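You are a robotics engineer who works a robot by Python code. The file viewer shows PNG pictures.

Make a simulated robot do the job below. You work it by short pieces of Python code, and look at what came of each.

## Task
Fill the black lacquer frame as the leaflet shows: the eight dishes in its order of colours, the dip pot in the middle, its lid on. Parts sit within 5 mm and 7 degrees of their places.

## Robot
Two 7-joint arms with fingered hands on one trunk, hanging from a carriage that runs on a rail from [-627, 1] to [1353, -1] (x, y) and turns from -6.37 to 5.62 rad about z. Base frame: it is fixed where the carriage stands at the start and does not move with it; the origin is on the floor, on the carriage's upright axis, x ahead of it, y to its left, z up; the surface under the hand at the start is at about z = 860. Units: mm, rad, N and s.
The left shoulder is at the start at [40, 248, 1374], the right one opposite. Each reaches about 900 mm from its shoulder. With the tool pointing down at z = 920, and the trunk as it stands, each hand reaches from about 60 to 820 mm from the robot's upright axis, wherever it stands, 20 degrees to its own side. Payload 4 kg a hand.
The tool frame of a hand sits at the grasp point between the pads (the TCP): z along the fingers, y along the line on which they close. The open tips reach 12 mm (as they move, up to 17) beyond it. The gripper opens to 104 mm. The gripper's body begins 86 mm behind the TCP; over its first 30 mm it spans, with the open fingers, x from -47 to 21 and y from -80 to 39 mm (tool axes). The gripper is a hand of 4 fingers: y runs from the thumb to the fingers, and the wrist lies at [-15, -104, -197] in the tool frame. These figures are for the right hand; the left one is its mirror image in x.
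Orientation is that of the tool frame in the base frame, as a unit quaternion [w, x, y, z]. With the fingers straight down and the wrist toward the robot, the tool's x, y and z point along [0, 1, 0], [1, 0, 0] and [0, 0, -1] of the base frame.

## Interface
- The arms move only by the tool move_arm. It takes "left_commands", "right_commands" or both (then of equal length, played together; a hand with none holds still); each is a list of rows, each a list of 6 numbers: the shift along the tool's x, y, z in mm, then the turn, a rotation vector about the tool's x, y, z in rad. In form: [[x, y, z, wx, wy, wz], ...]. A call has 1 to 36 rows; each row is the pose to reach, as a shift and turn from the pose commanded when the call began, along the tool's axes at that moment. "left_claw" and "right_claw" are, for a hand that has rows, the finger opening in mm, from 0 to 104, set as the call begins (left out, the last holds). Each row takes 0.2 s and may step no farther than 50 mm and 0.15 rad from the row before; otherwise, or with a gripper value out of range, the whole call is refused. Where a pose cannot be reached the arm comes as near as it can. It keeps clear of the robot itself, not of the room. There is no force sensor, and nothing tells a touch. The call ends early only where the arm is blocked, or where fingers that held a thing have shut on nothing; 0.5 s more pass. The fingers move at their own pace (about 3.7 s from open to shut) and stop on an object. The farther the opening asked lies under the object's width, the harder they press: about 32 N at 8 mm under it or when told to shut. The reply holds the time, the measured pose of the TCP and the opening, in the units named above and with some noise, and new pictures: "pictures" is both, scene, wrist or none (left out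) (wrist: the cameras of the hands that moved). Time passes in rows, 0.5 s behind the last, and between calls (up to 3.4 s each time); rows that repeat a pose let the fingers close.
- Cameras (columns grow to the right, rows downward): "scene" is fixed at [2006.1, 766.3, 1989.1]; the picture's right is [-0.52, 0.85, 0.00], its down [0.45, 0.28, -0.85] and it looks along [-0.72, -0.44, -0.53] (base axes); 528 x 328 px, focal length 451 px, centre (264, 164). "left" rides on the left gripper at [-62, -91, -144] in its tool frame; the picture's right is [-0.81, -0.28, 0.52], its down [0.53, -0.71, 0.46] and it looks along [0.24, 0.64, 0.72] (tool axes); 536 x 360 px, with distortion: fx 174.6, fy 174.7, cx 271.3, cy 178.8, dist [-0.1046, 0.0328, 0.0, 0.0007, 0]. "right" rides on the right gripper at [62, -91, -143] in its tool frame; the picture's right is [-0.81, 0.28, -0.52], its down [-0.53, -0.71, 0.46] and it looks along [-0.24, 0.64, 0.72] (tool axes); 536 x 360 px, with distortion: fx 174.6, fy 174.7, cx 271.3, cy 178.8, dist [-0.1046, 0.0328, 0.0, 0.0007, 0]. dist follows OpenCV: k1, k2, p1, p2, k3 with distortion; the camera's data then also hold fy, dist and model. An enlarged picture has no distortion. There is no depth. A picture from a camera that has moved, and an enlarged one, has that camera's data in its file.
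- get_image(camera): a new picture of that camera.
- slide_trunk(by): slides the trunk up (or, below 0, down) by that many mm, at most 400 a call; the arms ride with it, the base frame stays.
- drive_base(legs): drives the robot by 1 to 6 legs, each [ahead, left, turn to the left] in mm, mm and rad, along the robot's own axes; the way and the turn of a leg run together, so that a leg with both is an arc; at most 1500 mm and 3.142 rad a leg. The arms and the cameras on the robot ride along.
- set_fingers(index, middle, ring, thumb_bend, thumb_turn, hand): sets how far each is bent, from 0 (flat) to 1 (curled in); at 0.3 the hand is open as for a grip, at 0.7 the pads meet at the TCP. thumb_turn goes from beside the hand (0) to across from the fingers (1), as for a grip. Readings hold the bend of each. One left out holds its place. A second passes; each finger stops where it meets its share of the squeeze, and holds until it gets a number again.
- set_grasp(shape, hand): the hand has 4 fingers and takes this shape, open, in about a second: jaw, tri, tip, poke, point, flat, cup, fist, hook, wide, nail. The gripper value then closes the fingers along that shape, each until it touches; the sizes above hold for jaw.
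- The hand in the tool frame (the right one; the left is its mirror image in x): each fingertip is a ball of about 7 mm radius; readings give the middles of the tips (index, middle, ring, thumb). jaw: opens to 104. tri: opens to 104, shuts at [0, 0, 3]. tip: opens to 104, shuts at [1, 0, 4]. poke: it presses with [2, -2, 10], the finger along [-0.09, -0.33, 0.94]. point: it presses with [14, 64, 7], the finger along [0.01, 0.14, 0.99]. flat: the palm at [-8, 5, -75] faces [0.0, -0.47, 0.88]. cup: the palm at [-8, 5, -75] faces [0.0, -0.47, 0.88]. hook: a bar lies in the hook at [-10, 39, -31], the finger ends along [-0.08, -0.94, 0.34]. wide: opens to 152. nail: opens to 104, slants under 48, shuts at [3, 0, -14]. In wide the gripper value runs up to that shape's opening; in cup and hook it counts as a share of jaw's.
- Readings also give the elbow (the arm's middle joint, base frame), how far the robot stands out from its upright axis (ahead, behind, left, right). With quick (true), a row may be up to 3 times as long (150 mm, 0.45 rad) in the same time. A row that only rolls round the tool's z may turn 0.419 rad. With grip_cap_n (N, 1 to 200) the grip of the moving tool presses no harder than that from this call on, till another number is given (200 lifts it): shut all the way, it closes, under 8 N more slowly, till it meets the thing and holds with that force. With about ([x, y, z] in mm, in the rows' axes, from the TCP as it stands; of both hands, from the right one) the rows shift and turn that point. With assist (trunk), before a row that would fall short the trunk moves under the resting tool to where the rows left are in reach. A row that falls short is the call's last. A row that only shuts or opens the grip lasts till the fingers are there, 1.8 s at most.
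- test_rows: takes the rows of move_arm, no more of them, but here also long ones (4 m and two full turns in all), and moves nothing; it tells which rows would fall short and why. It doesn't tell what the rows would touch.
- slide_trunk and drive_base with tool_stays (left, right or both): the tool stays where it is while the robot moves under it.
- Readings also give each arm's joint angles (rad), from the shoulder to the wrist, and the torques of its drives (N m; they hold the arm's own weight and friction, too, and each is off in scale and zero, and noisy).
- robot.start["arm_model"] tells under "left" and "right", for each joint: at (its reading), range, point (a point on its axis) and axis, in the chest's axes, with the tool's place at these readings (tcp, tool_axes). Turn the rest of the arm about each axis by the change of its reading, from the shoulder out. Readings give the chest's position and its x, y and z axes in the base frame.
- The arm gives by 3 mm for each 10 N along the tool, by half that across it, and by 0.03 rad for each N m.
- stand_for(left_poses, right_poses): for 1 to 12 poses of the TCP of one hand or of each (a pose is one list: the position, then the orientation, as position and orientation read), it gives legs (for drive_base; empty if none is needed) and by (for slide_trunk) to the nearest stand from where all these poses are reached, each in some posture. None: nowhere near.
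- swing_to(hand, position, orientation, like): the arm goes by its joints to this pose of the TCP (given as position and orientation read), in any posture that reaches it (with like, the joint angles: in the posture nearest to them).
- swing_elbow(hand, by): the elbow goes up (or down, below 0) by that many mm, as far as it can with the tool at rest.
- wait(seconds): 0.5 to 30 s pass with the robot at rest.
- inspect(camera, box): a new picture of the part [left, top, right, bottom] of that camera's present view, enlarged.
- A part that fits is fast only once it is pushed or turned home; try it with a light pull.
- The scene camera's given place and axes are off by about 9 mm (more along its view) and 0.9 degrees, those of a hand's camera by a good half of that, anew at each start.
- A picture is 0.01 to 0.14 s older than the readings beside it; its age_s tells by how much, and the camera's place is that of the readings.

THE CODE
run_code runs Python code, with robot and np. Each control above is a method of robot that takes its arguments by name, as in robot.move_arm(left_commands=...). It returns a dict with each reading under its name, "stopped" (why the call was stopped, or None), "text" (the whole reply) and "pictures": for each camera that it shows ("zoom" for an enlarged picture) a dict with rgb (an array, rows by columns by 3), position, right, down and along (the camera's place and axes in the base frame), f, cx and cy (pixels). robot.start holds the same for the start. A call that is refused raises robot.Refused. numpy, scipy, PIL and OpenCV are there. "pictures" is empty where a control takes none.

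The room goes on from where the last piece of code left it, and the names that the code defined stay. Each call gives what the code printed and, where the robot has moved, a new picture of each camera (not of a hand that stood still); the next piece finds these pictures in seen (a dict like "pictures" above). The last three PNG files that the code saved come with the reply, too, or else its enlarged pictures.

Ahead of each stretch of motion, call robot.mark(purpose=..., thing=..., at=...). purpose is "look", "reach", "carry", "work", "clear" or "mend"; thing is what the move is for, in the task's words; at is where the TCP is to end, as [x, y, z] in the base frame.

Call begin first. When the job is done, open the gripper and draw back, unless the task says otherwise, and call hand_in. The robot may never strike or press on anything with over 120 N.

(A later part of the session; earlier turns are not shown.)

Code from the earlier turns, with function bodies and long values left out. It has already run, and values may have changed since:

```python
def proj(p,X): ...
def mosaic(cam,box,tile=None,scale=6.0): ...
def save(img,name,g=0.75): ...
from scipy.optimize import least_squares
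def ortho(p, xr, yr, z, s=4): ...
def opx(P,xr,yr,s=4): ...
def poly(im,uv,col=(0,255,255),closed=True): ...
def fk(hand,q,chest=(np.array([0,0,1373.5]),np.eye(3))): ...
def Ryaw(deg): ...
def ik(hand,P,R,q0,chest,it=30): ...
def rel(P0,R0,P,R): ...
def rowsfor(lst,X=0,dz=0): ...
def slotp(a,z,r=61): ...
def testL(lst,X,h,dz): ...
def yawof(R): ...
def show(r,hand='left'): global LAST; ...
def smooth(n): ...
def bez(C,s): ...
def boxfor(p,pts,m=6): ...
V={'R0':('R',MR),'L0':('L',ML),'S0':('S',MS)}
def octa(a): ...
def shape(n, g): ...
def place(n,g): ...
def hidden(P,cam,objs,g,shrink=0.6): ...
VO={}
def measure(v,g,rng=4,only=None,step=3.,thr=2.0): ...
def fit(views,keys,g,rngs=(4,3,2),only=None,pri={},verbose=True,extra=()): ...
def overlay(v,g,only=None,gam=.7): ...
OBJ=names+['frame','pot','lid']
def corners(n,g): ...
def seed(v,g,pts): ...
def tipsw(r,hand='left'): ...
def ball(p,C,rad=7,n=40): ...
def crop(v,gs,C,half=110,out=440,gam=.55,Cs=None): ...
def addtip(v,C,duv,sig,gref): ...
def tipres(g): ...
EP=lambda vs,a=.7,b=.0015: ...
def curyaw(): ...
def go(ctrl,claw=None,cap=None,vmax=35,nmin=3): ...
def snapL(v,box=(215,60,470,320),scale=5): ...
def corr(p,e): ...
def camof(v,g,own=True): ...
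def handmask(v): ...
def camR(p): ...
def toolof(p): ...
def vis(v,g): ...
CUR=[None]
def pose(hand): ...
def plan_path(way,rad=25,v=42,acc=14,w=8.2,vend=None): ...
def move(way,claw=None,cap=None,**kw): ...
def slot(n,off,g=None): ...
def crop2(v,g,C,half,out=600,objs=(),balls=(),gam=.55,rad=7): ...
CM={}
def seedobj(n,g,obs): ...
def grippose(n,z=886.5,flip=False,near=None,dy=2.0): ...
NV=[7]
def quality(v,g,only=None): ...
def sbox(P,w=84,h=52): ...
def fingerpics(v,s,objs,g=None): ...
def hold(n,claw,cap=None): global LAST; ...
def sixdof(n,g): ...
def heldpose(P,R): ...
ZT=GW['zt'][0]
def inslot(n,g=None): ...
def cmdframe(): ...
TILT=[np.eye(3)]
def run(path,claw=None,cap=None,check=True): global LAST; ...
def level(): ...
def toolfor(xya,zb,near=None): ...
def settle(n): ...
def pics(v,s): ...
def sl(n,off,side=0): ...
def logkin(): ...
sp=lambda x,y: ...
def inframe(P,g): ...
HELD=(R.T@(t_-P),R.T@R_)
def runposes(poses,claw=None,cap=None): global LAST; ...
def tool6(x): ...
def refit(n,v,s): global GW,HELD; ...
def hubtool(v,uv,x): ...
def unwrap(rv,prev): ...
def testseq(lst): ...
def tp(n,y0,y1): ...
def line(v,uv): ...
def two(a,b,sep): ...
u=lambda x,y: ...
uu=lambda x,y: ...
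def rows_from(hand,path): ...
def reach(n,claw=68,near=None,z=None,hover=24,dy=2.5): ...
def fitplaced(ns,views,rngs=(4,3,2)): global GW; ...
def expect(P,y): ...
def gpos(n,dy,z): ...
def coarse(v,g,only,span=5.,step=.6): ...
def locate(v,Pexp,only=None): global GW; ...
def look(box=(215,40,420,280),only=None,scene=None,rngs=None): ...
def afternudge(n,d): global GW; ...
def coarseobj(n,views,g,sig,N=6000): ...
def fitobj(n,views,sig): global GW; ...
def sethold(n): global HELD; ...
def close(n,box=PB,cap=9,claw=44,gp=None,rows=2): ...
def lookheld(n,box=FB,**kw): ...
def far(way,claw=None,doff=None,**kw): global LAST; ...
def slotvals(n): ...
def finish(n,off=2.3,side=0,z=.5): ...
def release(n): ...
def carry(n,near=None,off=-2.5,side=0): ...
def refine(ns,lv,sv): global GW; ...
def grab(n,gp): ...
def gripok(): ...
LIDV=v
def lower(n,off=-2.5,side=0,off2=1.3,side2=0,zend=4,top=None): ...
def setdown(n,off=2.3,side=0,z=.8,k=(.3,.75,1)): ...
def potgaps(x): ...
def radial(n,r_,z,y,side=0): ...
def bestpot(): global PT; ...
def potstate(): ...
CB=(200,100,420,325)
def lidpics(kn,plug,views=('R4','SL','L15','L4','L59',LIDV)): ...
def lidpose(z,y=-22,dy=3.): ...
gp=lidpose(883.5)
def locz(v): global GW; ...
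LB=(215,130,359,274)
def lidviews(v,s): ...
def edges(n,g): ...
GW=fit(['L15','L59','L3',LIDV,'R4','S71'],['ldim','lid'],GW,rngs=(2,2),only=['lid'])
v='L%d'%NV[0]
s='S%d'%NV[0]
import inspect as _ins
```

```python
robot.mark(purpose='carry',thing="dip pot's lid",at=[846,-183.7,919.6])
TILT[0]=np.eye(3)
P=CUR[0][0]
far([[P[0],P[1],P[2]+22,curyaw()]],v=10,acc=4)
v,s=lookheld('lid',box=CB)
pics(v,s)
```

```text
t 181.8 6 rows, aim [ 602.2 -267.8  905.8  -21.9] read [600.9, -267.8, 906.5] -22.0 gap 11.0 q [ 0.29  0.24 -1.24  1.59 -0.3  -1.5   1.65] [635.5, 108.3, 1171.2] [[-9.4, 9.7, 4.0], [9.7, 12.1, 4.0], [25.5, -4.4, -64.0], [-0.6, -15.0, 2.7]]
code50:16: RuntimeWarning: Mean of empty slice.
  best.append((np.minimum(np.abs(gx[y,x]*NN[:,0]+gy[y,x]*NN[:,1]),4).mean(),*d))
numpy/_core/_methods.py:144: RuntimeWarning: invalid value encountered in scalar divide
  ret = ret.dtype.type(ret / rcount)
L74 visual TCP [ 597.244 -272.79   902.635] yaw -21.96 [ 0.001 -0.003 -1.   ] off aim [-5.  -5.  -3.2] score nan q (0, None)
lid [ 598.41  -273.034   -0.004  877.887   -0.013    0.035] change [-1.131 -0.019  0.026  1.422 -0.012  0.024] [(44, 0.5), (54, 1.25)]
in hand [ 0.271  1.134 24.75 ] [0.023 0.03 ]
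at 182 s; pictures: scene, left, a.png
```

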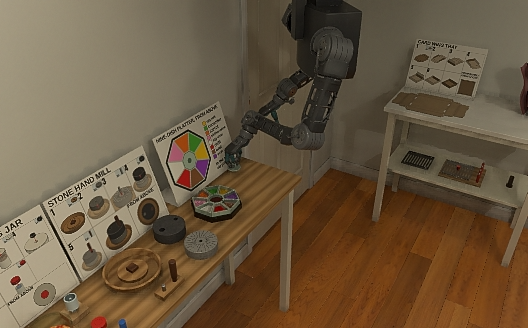

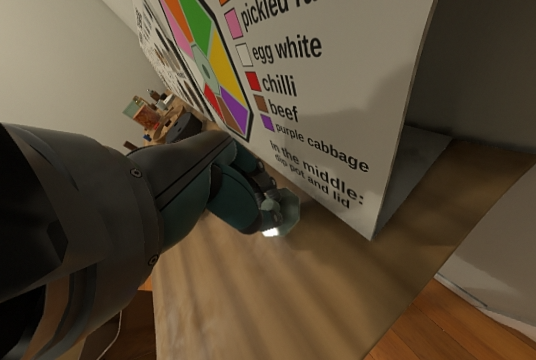

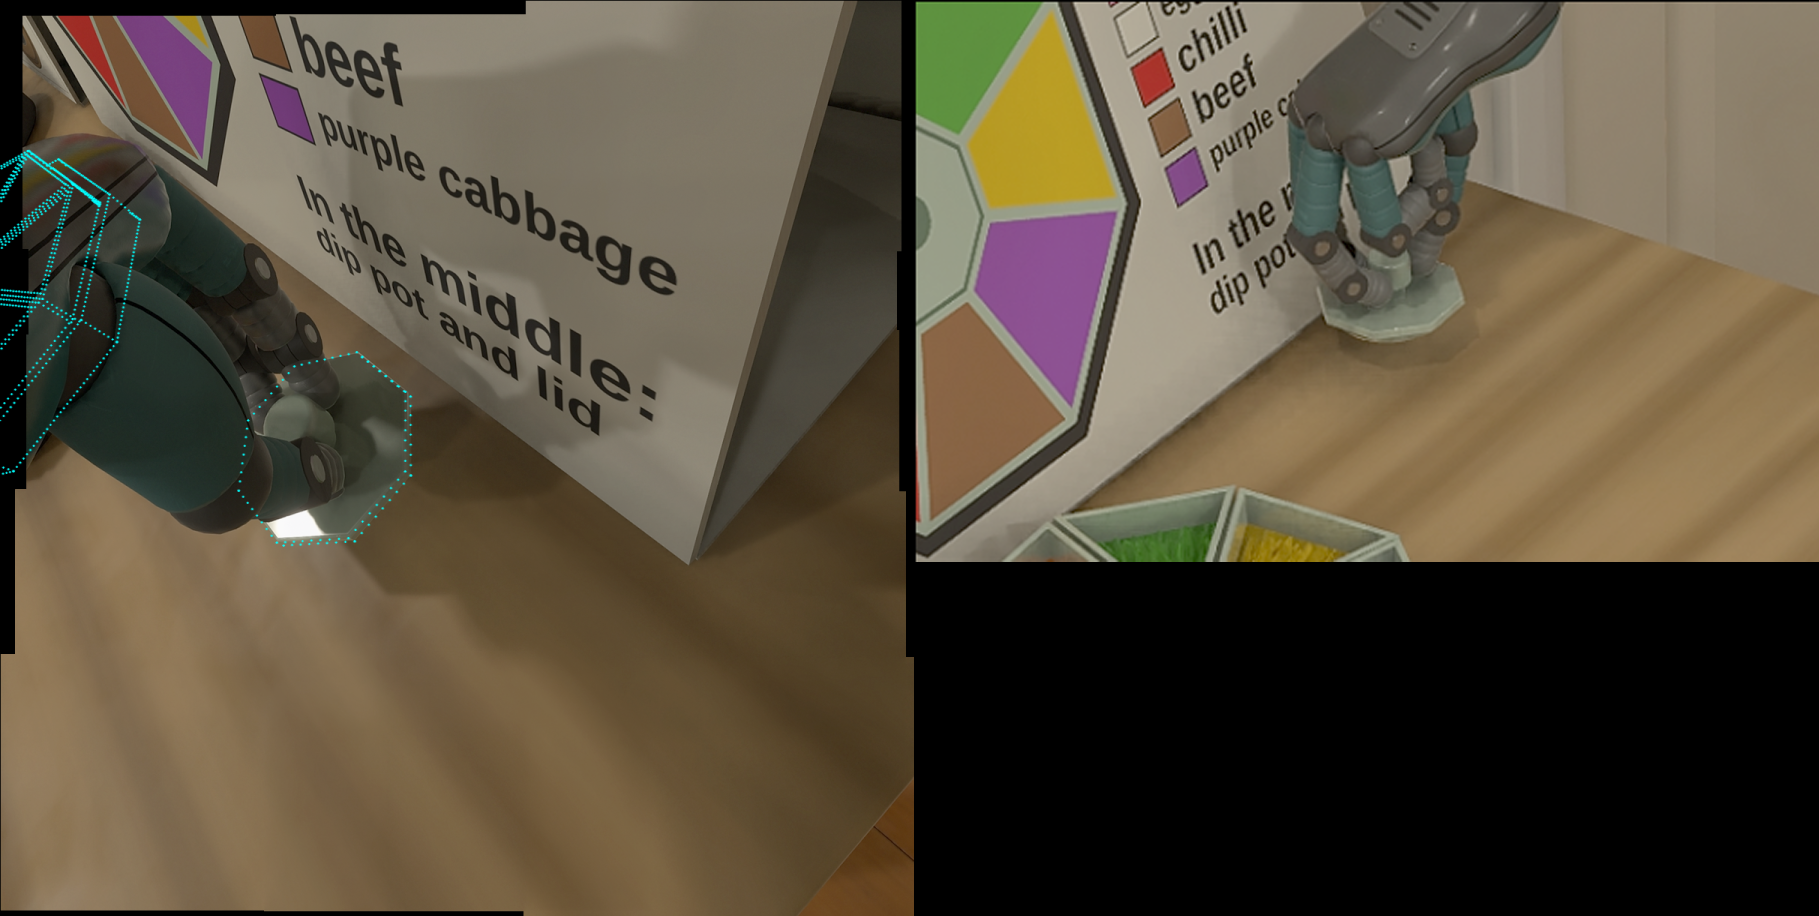

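```python
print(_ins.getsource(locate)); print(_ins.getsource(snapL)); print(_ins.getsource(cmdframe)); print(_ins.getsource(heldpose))
print(cmdframe()[0], CUR[0][0], GW[v], GW['L73'])
print(V[v][0], [k for k in V[v][1]] , len(V[v]))
```

```text
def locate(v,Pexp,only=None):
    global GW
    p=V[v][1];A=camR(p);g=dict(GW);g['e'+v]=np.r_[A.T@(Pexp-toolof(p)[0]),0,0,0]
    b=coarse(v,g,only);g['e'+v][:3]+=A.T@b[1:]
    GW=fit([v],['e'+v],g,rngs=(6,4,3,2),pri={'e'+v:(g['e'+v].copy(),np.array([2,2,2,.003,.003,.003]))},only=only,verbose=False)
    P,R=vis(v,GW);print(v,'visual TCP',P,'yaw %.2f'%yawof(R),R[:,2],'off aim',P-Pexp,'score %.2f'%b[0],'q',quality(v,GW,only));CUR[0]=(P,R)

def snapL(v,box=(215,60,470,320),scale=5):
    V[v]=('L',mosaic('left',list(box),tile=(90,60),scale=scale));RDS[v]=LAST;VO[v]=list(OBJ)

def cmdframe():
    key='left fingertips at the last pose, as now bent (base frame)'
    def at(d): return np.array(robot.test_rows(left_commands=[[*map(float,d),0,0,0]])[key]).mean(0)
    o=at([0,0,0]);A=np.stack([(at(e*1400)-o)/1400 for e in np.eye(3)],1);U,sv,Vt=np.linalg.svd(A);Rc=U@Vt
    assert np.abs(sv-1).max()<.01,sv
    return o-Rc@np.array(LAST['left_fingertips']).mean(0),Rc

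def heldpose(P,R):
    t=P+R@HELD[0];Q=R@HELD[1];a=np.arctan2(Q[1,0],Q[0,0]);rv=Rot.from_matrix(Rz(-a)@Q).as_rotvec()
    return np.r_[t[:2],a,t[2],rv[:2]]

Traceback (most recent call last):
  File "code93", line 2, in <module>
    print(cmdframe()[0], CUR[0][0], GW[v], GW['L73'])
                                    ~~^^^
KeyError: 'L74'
at 182 s; pictures: scene
```

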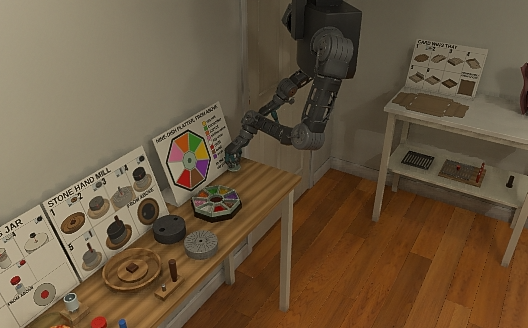

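```python
Pexp=np.array([602.24,-267.79,905.8])
p=V[v][1];A=camR(p);GW['e'+v]=np.r_[A.T@(Pexp-toolof(p)[0]),0,0,0]
CUR[0]=vis(v,GW);print(CUR[0][0],curyaw(),cmdframe()[0],CUR[0][0]-cmdframe()[0],expect(Pexp,-22))
HELD=(np.array([0.715,2.174,26.172]),HELD[1])
GW['lid']=heldpose(*CUR[0]);fitobj('lid',[v,s],[1,1,.03,.6,.025,.025]);sethold('lid')
tg=toolfor([848.28,-183.6,0.072],893.4);print(np.round(tg,2), expect(np.array(tg[:3]),tg[3]))
pics(v,s)
```

```text
[ 602.24 -267.79  905.8 ] -21.961800888150144 [ 601.094 -268.122  905.925] [ 1.146  0.332 -0.125] [ 0.079 -0.015  0.4  ]
lid [ 602.126 -268.711    0.004  880.329   -0.074    0.097] change [-2.412 -0.696  0.008  0.699 -0.062  0.061] [(41, 0.25), (73, 1.25)]
in hand [-0.834  0.199 25.474] [0.103 0.063]
[ 848.35 -182.74  918.87  -17.88] [ 0.051 -1.039  0.4  ]
at 182 s; pictures: scene, a.png
```

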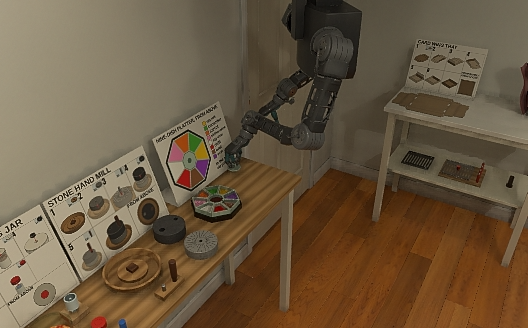

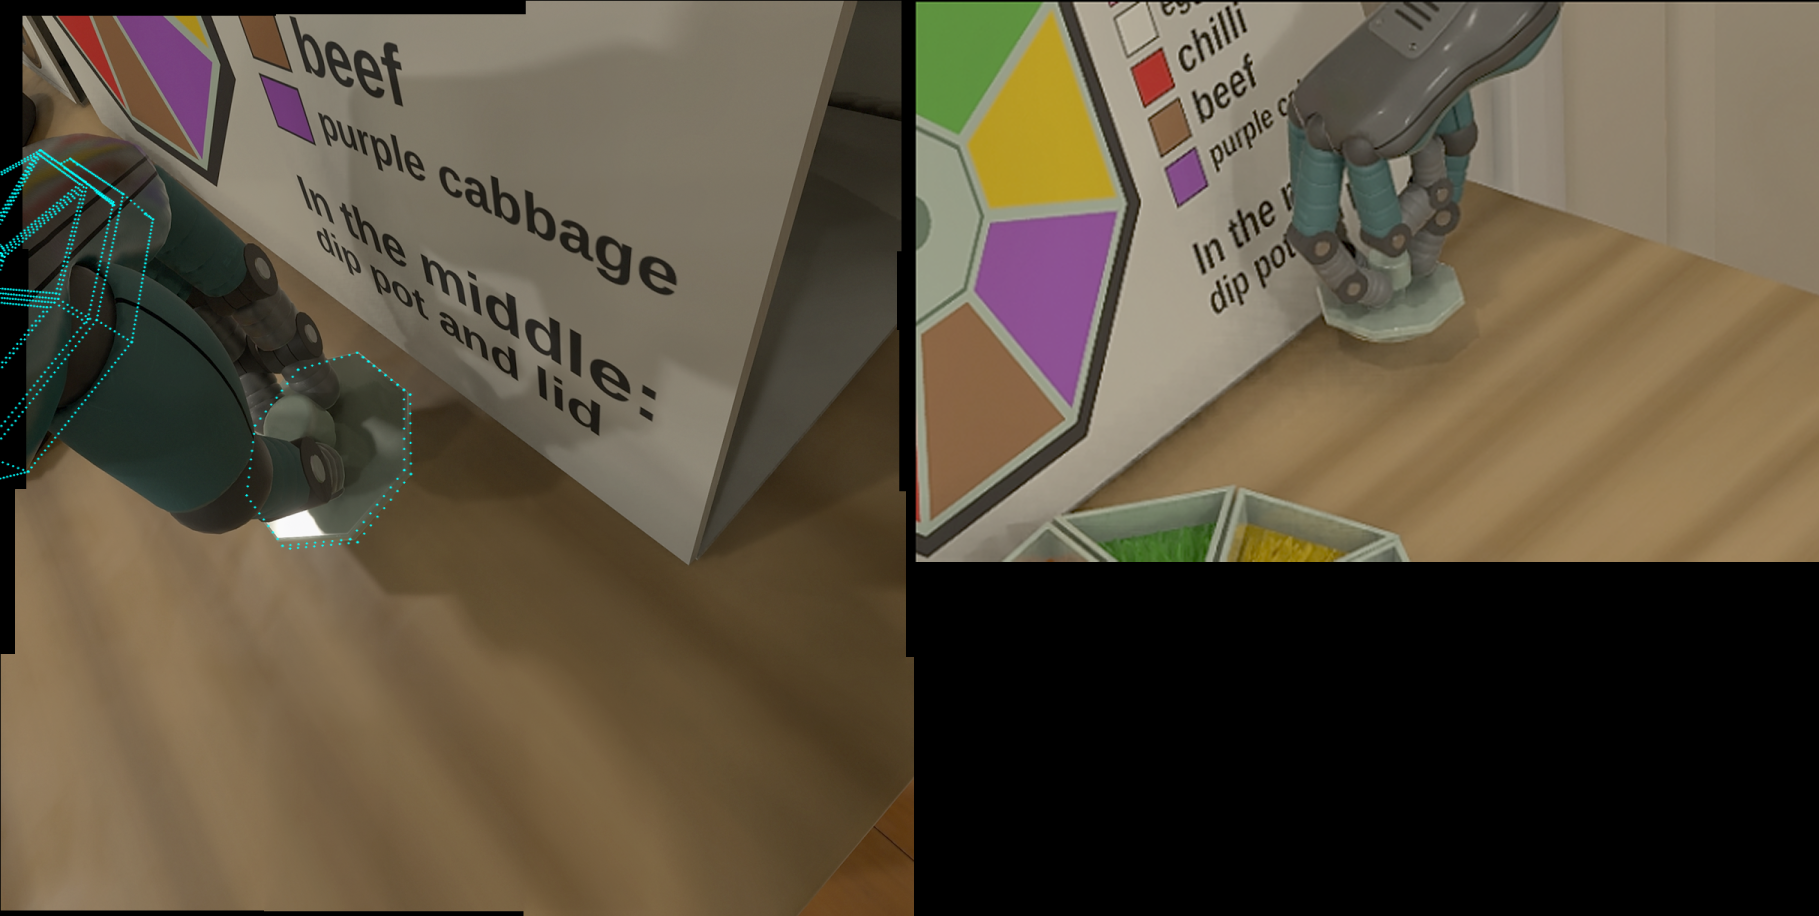

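```python
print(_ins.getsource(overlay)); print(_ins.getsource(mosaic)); print([k for k in V][-8:])
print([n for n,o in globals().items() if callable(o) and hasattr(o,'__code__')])
print(V['R5'][1]['rgb'].shape, {k:V['R5'][1][k] for k in V['R5'][1] if k!='rgb' and np.size(V['R5'][1][k])<10})
```

```text
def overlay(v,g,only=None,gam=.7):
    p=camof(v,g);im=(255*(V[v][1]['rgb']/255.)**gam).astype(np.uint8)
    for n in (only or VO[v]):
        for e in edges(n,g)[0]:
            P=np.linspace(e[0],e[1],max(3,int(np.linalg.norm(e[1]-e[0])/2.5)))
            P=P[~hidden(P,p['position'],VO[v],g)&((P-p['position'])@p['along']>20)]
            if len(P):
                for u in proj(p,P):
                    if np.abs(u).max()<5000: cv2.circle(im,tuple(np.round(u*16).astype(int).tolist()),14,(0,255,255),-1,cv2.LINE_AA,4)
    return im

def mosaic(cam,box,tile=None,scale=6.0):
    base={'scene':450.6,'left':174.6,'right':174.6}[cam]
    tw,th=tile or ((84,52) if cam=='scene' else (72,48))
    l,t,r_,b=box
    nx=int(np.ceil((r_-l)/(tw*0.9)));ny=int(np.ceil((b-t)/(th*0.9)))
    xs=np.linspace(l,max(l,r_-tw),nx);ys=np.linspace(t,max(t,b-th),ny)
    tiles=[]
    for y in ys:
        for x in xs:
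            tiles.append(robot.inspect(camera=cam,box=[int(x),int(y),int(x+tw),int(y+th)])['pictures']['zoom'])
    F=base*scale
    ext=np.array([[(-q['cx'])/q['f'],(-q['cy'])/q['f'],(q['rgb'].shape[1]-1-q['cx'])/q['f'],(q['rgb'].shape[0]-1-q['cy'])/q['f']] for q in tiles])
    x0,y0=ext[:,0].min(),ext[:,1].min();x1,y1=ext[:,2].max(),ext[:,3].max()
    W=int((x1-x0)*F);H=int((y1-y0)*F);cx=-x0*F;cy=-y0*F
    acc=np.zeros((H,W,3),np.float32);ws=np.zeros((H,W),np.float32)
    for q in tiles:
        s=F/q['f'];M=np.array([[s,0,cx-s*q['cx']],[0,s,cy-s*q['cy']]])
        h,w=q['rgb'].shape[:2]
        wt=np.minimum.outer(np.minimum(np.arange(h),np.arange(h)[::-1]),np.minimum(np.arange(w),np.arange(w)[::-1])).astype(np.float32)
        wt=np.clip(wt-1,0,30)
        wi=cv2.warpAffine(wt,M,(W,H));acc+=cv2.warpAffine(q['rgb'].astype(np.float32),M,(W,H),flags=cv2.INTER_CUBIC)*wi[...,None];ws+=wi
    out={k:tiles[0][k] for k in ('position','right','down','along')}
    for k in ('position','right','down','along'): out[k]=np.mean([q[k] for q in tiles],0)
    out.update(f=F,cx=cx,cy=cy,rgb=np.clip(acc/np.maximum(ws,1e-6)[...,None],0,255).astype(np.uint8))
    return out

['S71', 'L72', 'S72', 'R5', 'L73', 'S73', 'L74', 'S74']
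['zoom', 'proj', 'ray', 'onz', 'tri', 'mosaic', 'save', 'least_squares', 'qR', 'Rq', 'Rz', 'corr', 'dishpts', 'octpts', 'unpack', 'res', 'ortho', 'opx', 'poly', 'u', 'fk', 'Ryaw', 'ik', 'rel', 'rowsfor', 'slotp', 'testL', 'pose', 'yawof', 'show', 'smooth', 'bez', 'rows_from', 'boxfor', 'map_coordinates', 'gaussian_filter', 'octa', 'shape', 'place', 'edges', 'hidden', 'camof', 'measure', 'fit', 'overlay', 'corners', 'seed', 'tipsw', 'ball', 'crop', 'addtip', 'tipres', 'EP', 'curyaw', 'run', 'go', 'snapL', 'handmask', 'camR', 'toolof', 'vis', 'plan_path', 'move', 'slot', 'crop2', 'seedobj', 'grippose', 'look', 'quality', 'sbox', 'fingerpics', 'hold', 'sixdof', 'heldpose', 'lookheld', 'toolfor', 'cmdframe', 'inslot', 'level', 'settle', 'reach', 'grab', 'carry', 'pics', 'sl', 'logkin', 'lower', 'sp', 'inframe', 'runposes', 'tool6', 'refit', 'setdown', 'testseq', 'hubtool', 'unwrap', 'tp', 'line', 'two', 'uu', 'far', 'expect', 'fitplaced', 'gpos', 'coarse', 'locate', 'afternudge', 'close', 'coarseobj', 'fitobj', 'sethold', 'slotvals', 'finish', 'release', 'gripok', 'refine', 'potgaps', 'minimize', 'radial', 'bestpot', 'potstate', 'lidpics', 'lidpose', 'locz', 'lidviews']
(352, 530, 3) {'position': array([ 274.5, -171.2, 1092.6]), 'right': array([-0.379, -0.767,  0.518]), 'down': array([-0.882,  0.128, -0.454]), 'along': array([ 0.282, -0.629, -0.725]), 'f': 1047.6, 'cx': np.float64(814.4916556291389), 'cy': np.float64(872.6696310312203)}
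at 182 s; pictures: none, as the robot has not moved
```

```python
V['R6']=('R',mosaic('right',[150,42,222,92],tile=(72,50),scale=6));GW['eR6']=GW['eR2'];VO['R6']=['lid'];VO['R5']=['lid']
for k in ('position','right','down','along'): V['R6'][1][k]=V['R5'][1][k]
C0=np.array([604.4,-268,ZT+12]);C1=C0+[0,0,22]
r0=np.hstack([crop2('L73',GW,C0,130)[0],crop2('S73',GW,C0,50)[0],crop2('R5',GW,C0,110)[0]])
r1=np.hstack([crop2('L74',GW,C1,130)[0],crop2('S74',GW,C1,50,objs=['lid'])[0],crop2('R6',GW,C1,110)[0]])
save(np.vstack([r0,r1]),'a.png',1)
```

```text
at 182 s; pictures: a.png
```

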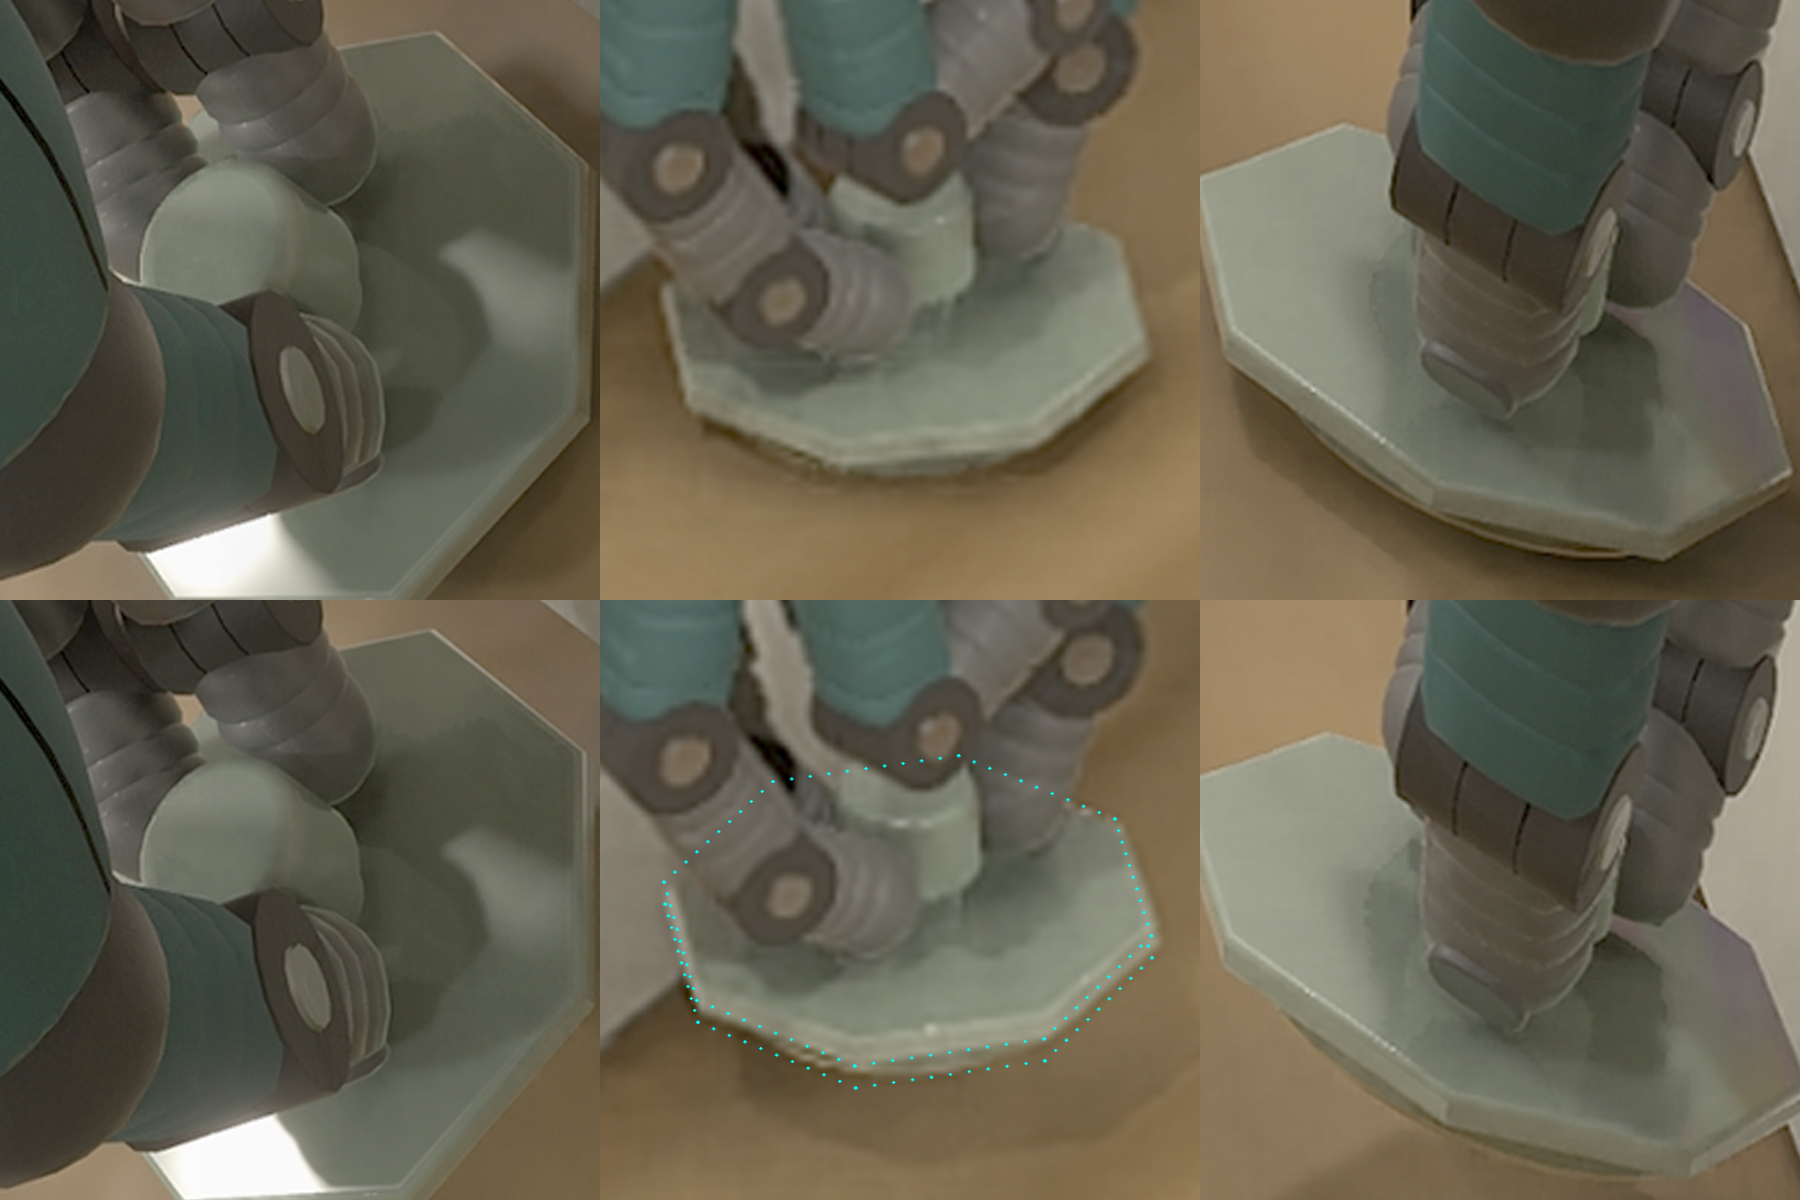

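```python
def fromcrop(vv,C,pts,off):
    M=CM[vv,tuple(np.round(C))];return (np.array(pts,float)-off-M[:,2])/M[0,0]
obs0={'L73':fromcrop('L73',C0,[(436,32),(586,163),(573,418),(391,590)],[0,0]),
      'S73':fromcrop('S73',C0,[(665,287),(692,396),(846,449),(1036,426),(1149,337),(1120,235)],[600,0]),
      'R5':fromcrop('R5',C0,[(1345,123),(1229,329),(1437,487),(1668,531),(1792,469),(1750,326)],[1200,0])}
obs1={'L74':fromcrop('L74',C1,[(432,630),(584,752),(581,1004),(404,1185)],[0,600]),
      'S74':fromcrop('S74',C1,[(665,890),(700,998),(862,1047),(1052,1021),(1159,930),(1120,828)],[600,600]),
      'R6':fromcrop('R6',C1,[(1331,733),(1227,937),(1447,1103),(1692,1149),(1752,945)],[1200,600])}
def lidcorners(x):
    t_,R_=place('l',{'l':np.array(x)});o=octa(GW['ldim'][0]);return t_+np.c_[o,np.full(8,GW['ldim'][1])]@R_.T
def cornerfit(obs,x0,free=1.):
    cams={k:camof(k,GW) for k in obs};idx={}
    for k,u_ in obs.items():
        q=proj(cams[k],lidcorners(x0));idx[k]=np.argmin(np.linalg.norm(u_[:,None]-q[None],axis=2),1)
    def f(x):
        out=[]
        for i,(k,u_) in enumerate(obs.items()):
            mm=((np.array([x0[0],x0[1],x0[3]])-cams[k]['position'])@cams[k]['along'])/cams[k]['f']
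            out+=list((proj(cams[k],lidcorners(x[:6]))[idx[k]]+x[6+2*i:8+2*i]/mm-u_).ravel()/(.5 if k[0]=='S' else 1.))
        return np.r_[out,x[6:]/free]
    r=least_squares(f,np.r_[x0,np.zeros(2*len(obs))]);print(idx,'\n',r.x[:6],r.x[6:],'rms %.2f'%np.sqrt(np.mean(r.fun**2)));return r.x[:6]
x0=cornerfit(obs0,np.array([604.5,-268,-.03,ZT,0,0]))
x1=cornerfit(obs1,np.array([604.5,-268,0,ZT+22,0,0]))
```

```text
{'L73': array([6, 5, 4, 3]), 'S73': array([6, 7, 0, 1, 2, 3]), 'R5': array([0, 2, 3, 4, 5, 6])} 
 [ 604.657 -268.017   -0.043  856.719    0.009    0.006] [-0.69  -0.397  1.15  -1.305  1.225  0.249] rms 1.39
{'L74': array([6, 5, 4, 3]), 'S74': array([6, 7, 0, 1, 2, 3]), 'R6': array([0, 2, 3, 4, 6])} 
 [ 603.931 -268.385   -0.006  878.283    0.004    0.021] [-1.055 -0.632  1.724 -1.707  1.041  0.531] rms 1.46
at 182 s; pictures: none, as the robot has not moved
```

```python
GW['lid']=np.array([603.9,-268.4,-.003,879.4,-.005,.015]);sethold('lid');H0=HELD
TILT[0]=np.eye(3)
tg=toolfor([848.28,-183.6,0.072],906.5);print(np.round(tg,2))
far([[640,-252,952,-21],[tg[0],tg[1],952,tg[3]],list(tg)],doff=expect(np.array(tg[:3]),tg[3]),rad=[45,14],v=26,acc=7)
GW['lid']=heldpose(*CUR[0])
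v,s=look(CB,scene=sbox(CUR[0][0]-[0,0,15]),only=[o for o in OBJ if o!='lid'])
GW['lid']=heldpose(*CUR[0]);print(GW['lid'])
pics(v,s)
```

```text
in hand [ 0.12   1.726 26.403] [0.008 0.014]
[ 846.6  -183.19  932.9   -17.67]
t 185.5 17 rows, aim [ 846.6 -183.2  932.9  -17.7] read [846.7, -182.2, 931.7] -17.7 gap 11.0 q [ 0.35  0.69 -0.97  1.68  0.03 -1.22  1.47] [739.2, 203.0, 1229.1] [[-9.4, 9.7, 4.0], [9.7, 12.1, 4.0], [25.5, -4.4, -64.0], [-0.6, -15.0, 2.7]]
L75 visual TCP [ 846.213 -183.457  931.462] yaw -17.85 [-0.001  0.001 -1.   ] off aim [-0.385 -0.266 -1.44 ] score 3.57 q (853, 0.5)
[ 847.854 -183.844    0.069  905.057   -0.001    0.017]
at 186 s; pictures: scene, left, a.png
```

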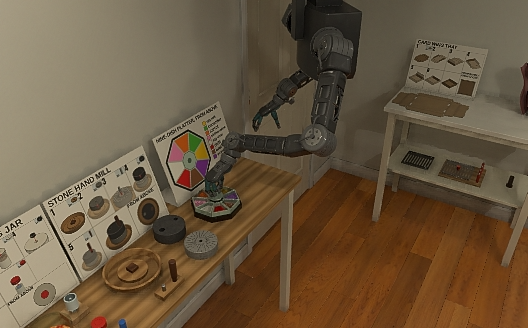

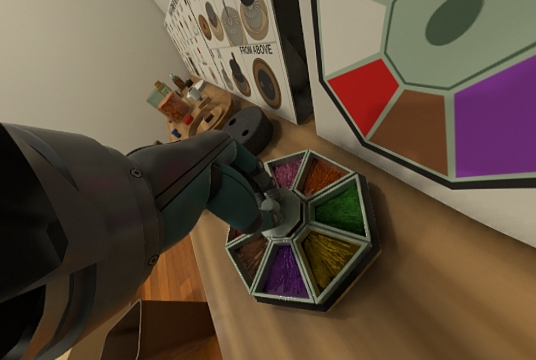

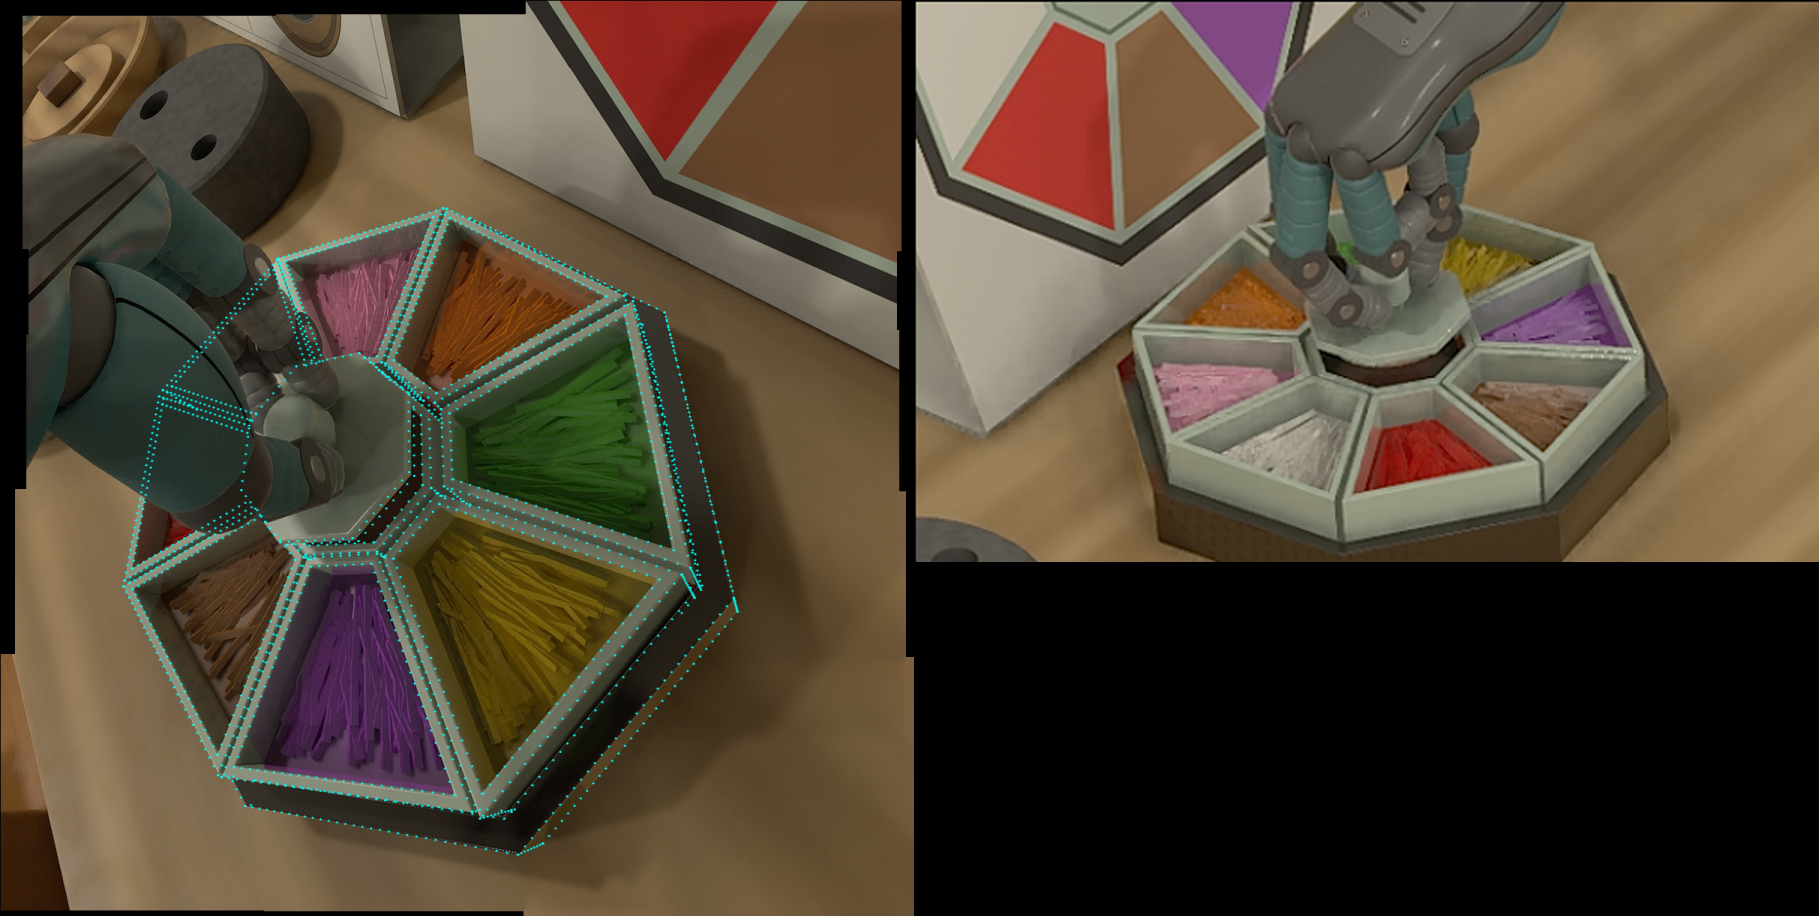

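```python
C=np.array([848.28,-183.6,908])
rp=robot.get_image(camera='right')['pictures']['right'];print(proj(rp,C))
ims=[crop2(v,GW,C,170,out=800,objs=['lid','pot'])[0],crop2(s,GW,C,60,out=800,objs=['lid','pot'])[0]]
ims2=[crop2(v,GW,C,170,out=800)[0],crop2(s,GW,C,60,out=800)[0]]
save(np.vstack([np.hstack(ims),np.hstack(ims2)]),'a.png',1)
save(rp['rgb'],'b.png',2)
```

```text
[[101.32  -59.289]]
at 186 s; pictures: a.png, b.png
```

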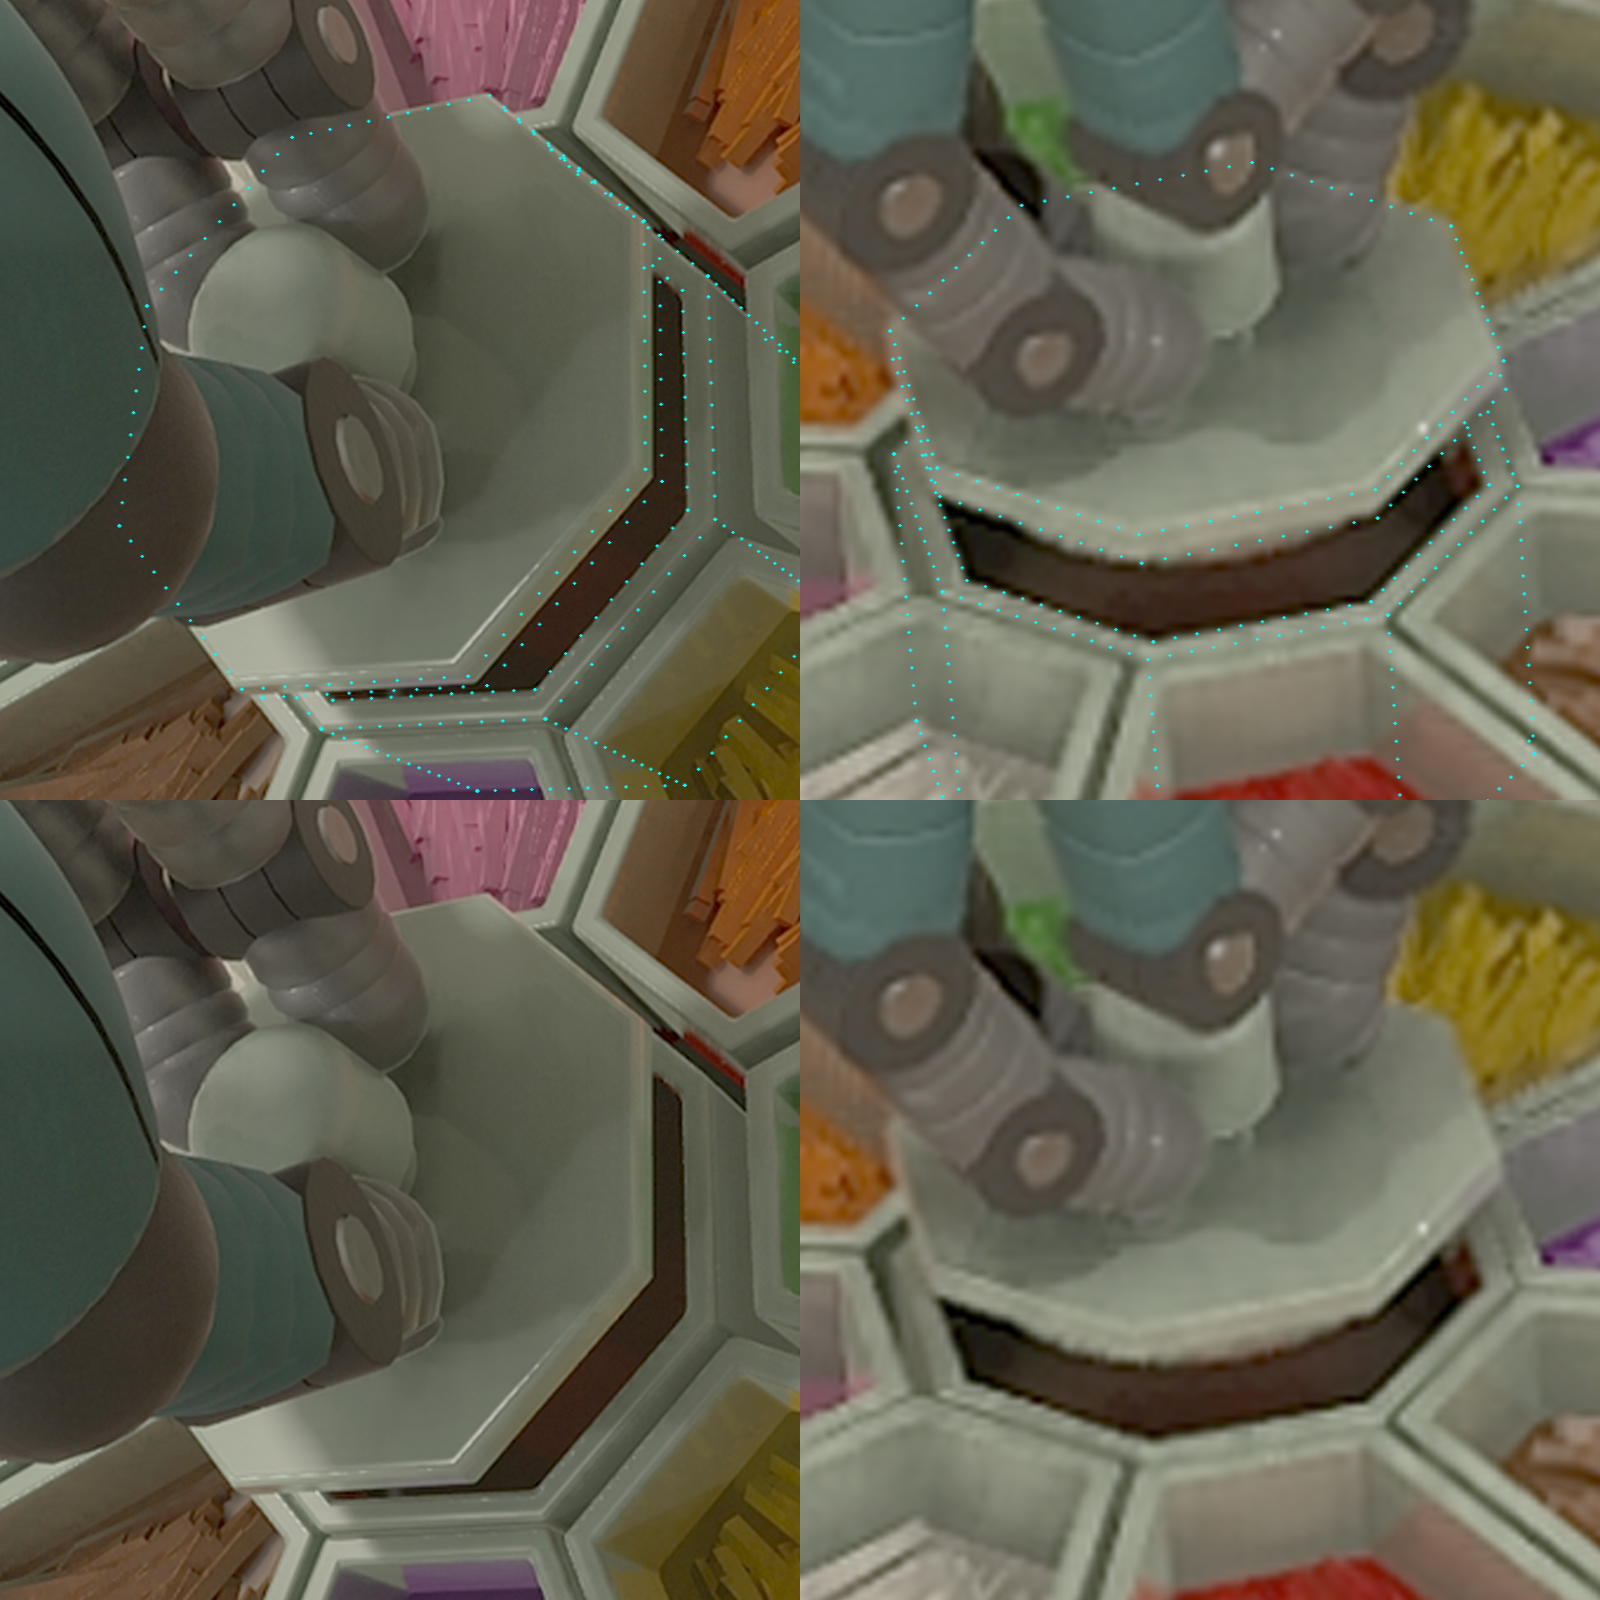

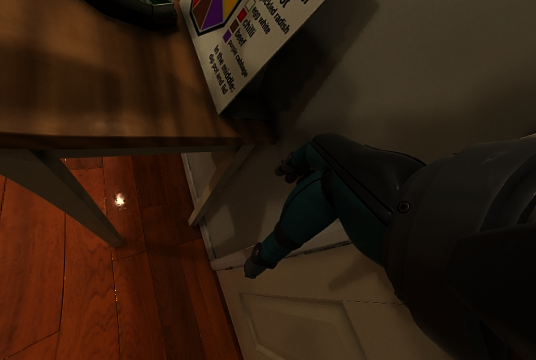

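```python
P,R=CUR[0];TILT[0]=Ryaw(yawof(R)).T@R
d=np.array([.3,.2,0])
runposes([(P+d*min(1,(i+1)/2)-[0,0,z],R) for i,z in enumerate([1.5,4,6.5,8.7,10.6,12,12.6])])
GW['lid']=heldpose(*CUR[0])
v,s=look(CB,scene=sbox(CUR[0][0]-[0,0,15]),only=[o for o in OBJ if o not in('lid','pot')])
GW['lid']=heldpose(*CUR[0]);print(GW['lid'])
g=dict(GW);g['lid']=np.array([848.28,-183.6,.072,893.4,0,0])
C=np.array([848.28,-183.6,902])
ims=[crop2(v,g,C,170,out=800,objs=['lid'])[0],crop2(s,g,C,60,out=800,objs=['lid'])[0]]
ims2=[crop2(v,GW,C,170,out=800)[0],crop2(s,GW,C,60,out=800)[0]]
save(np.vstack([np.hstack(ims),np.hstack(ims2)]),'a.png',1)
```

```text
t 187.1 None aim [ 846.513 -183.257  918.862] read [847.7, -180.7, 919.9] gap 11.0
L76 visual TCP [ 846.252 -182.109  919.462] yaw -17.82 [-0.001  0.002 -1.   ] off aim [-0.261  1.148  0.599] score 3.58 q (800, 0.5)
[ 847.902 -182.48     0.069  893.057   -0.       0.017]
at 187 s; pictures: scene, left, a.png
```

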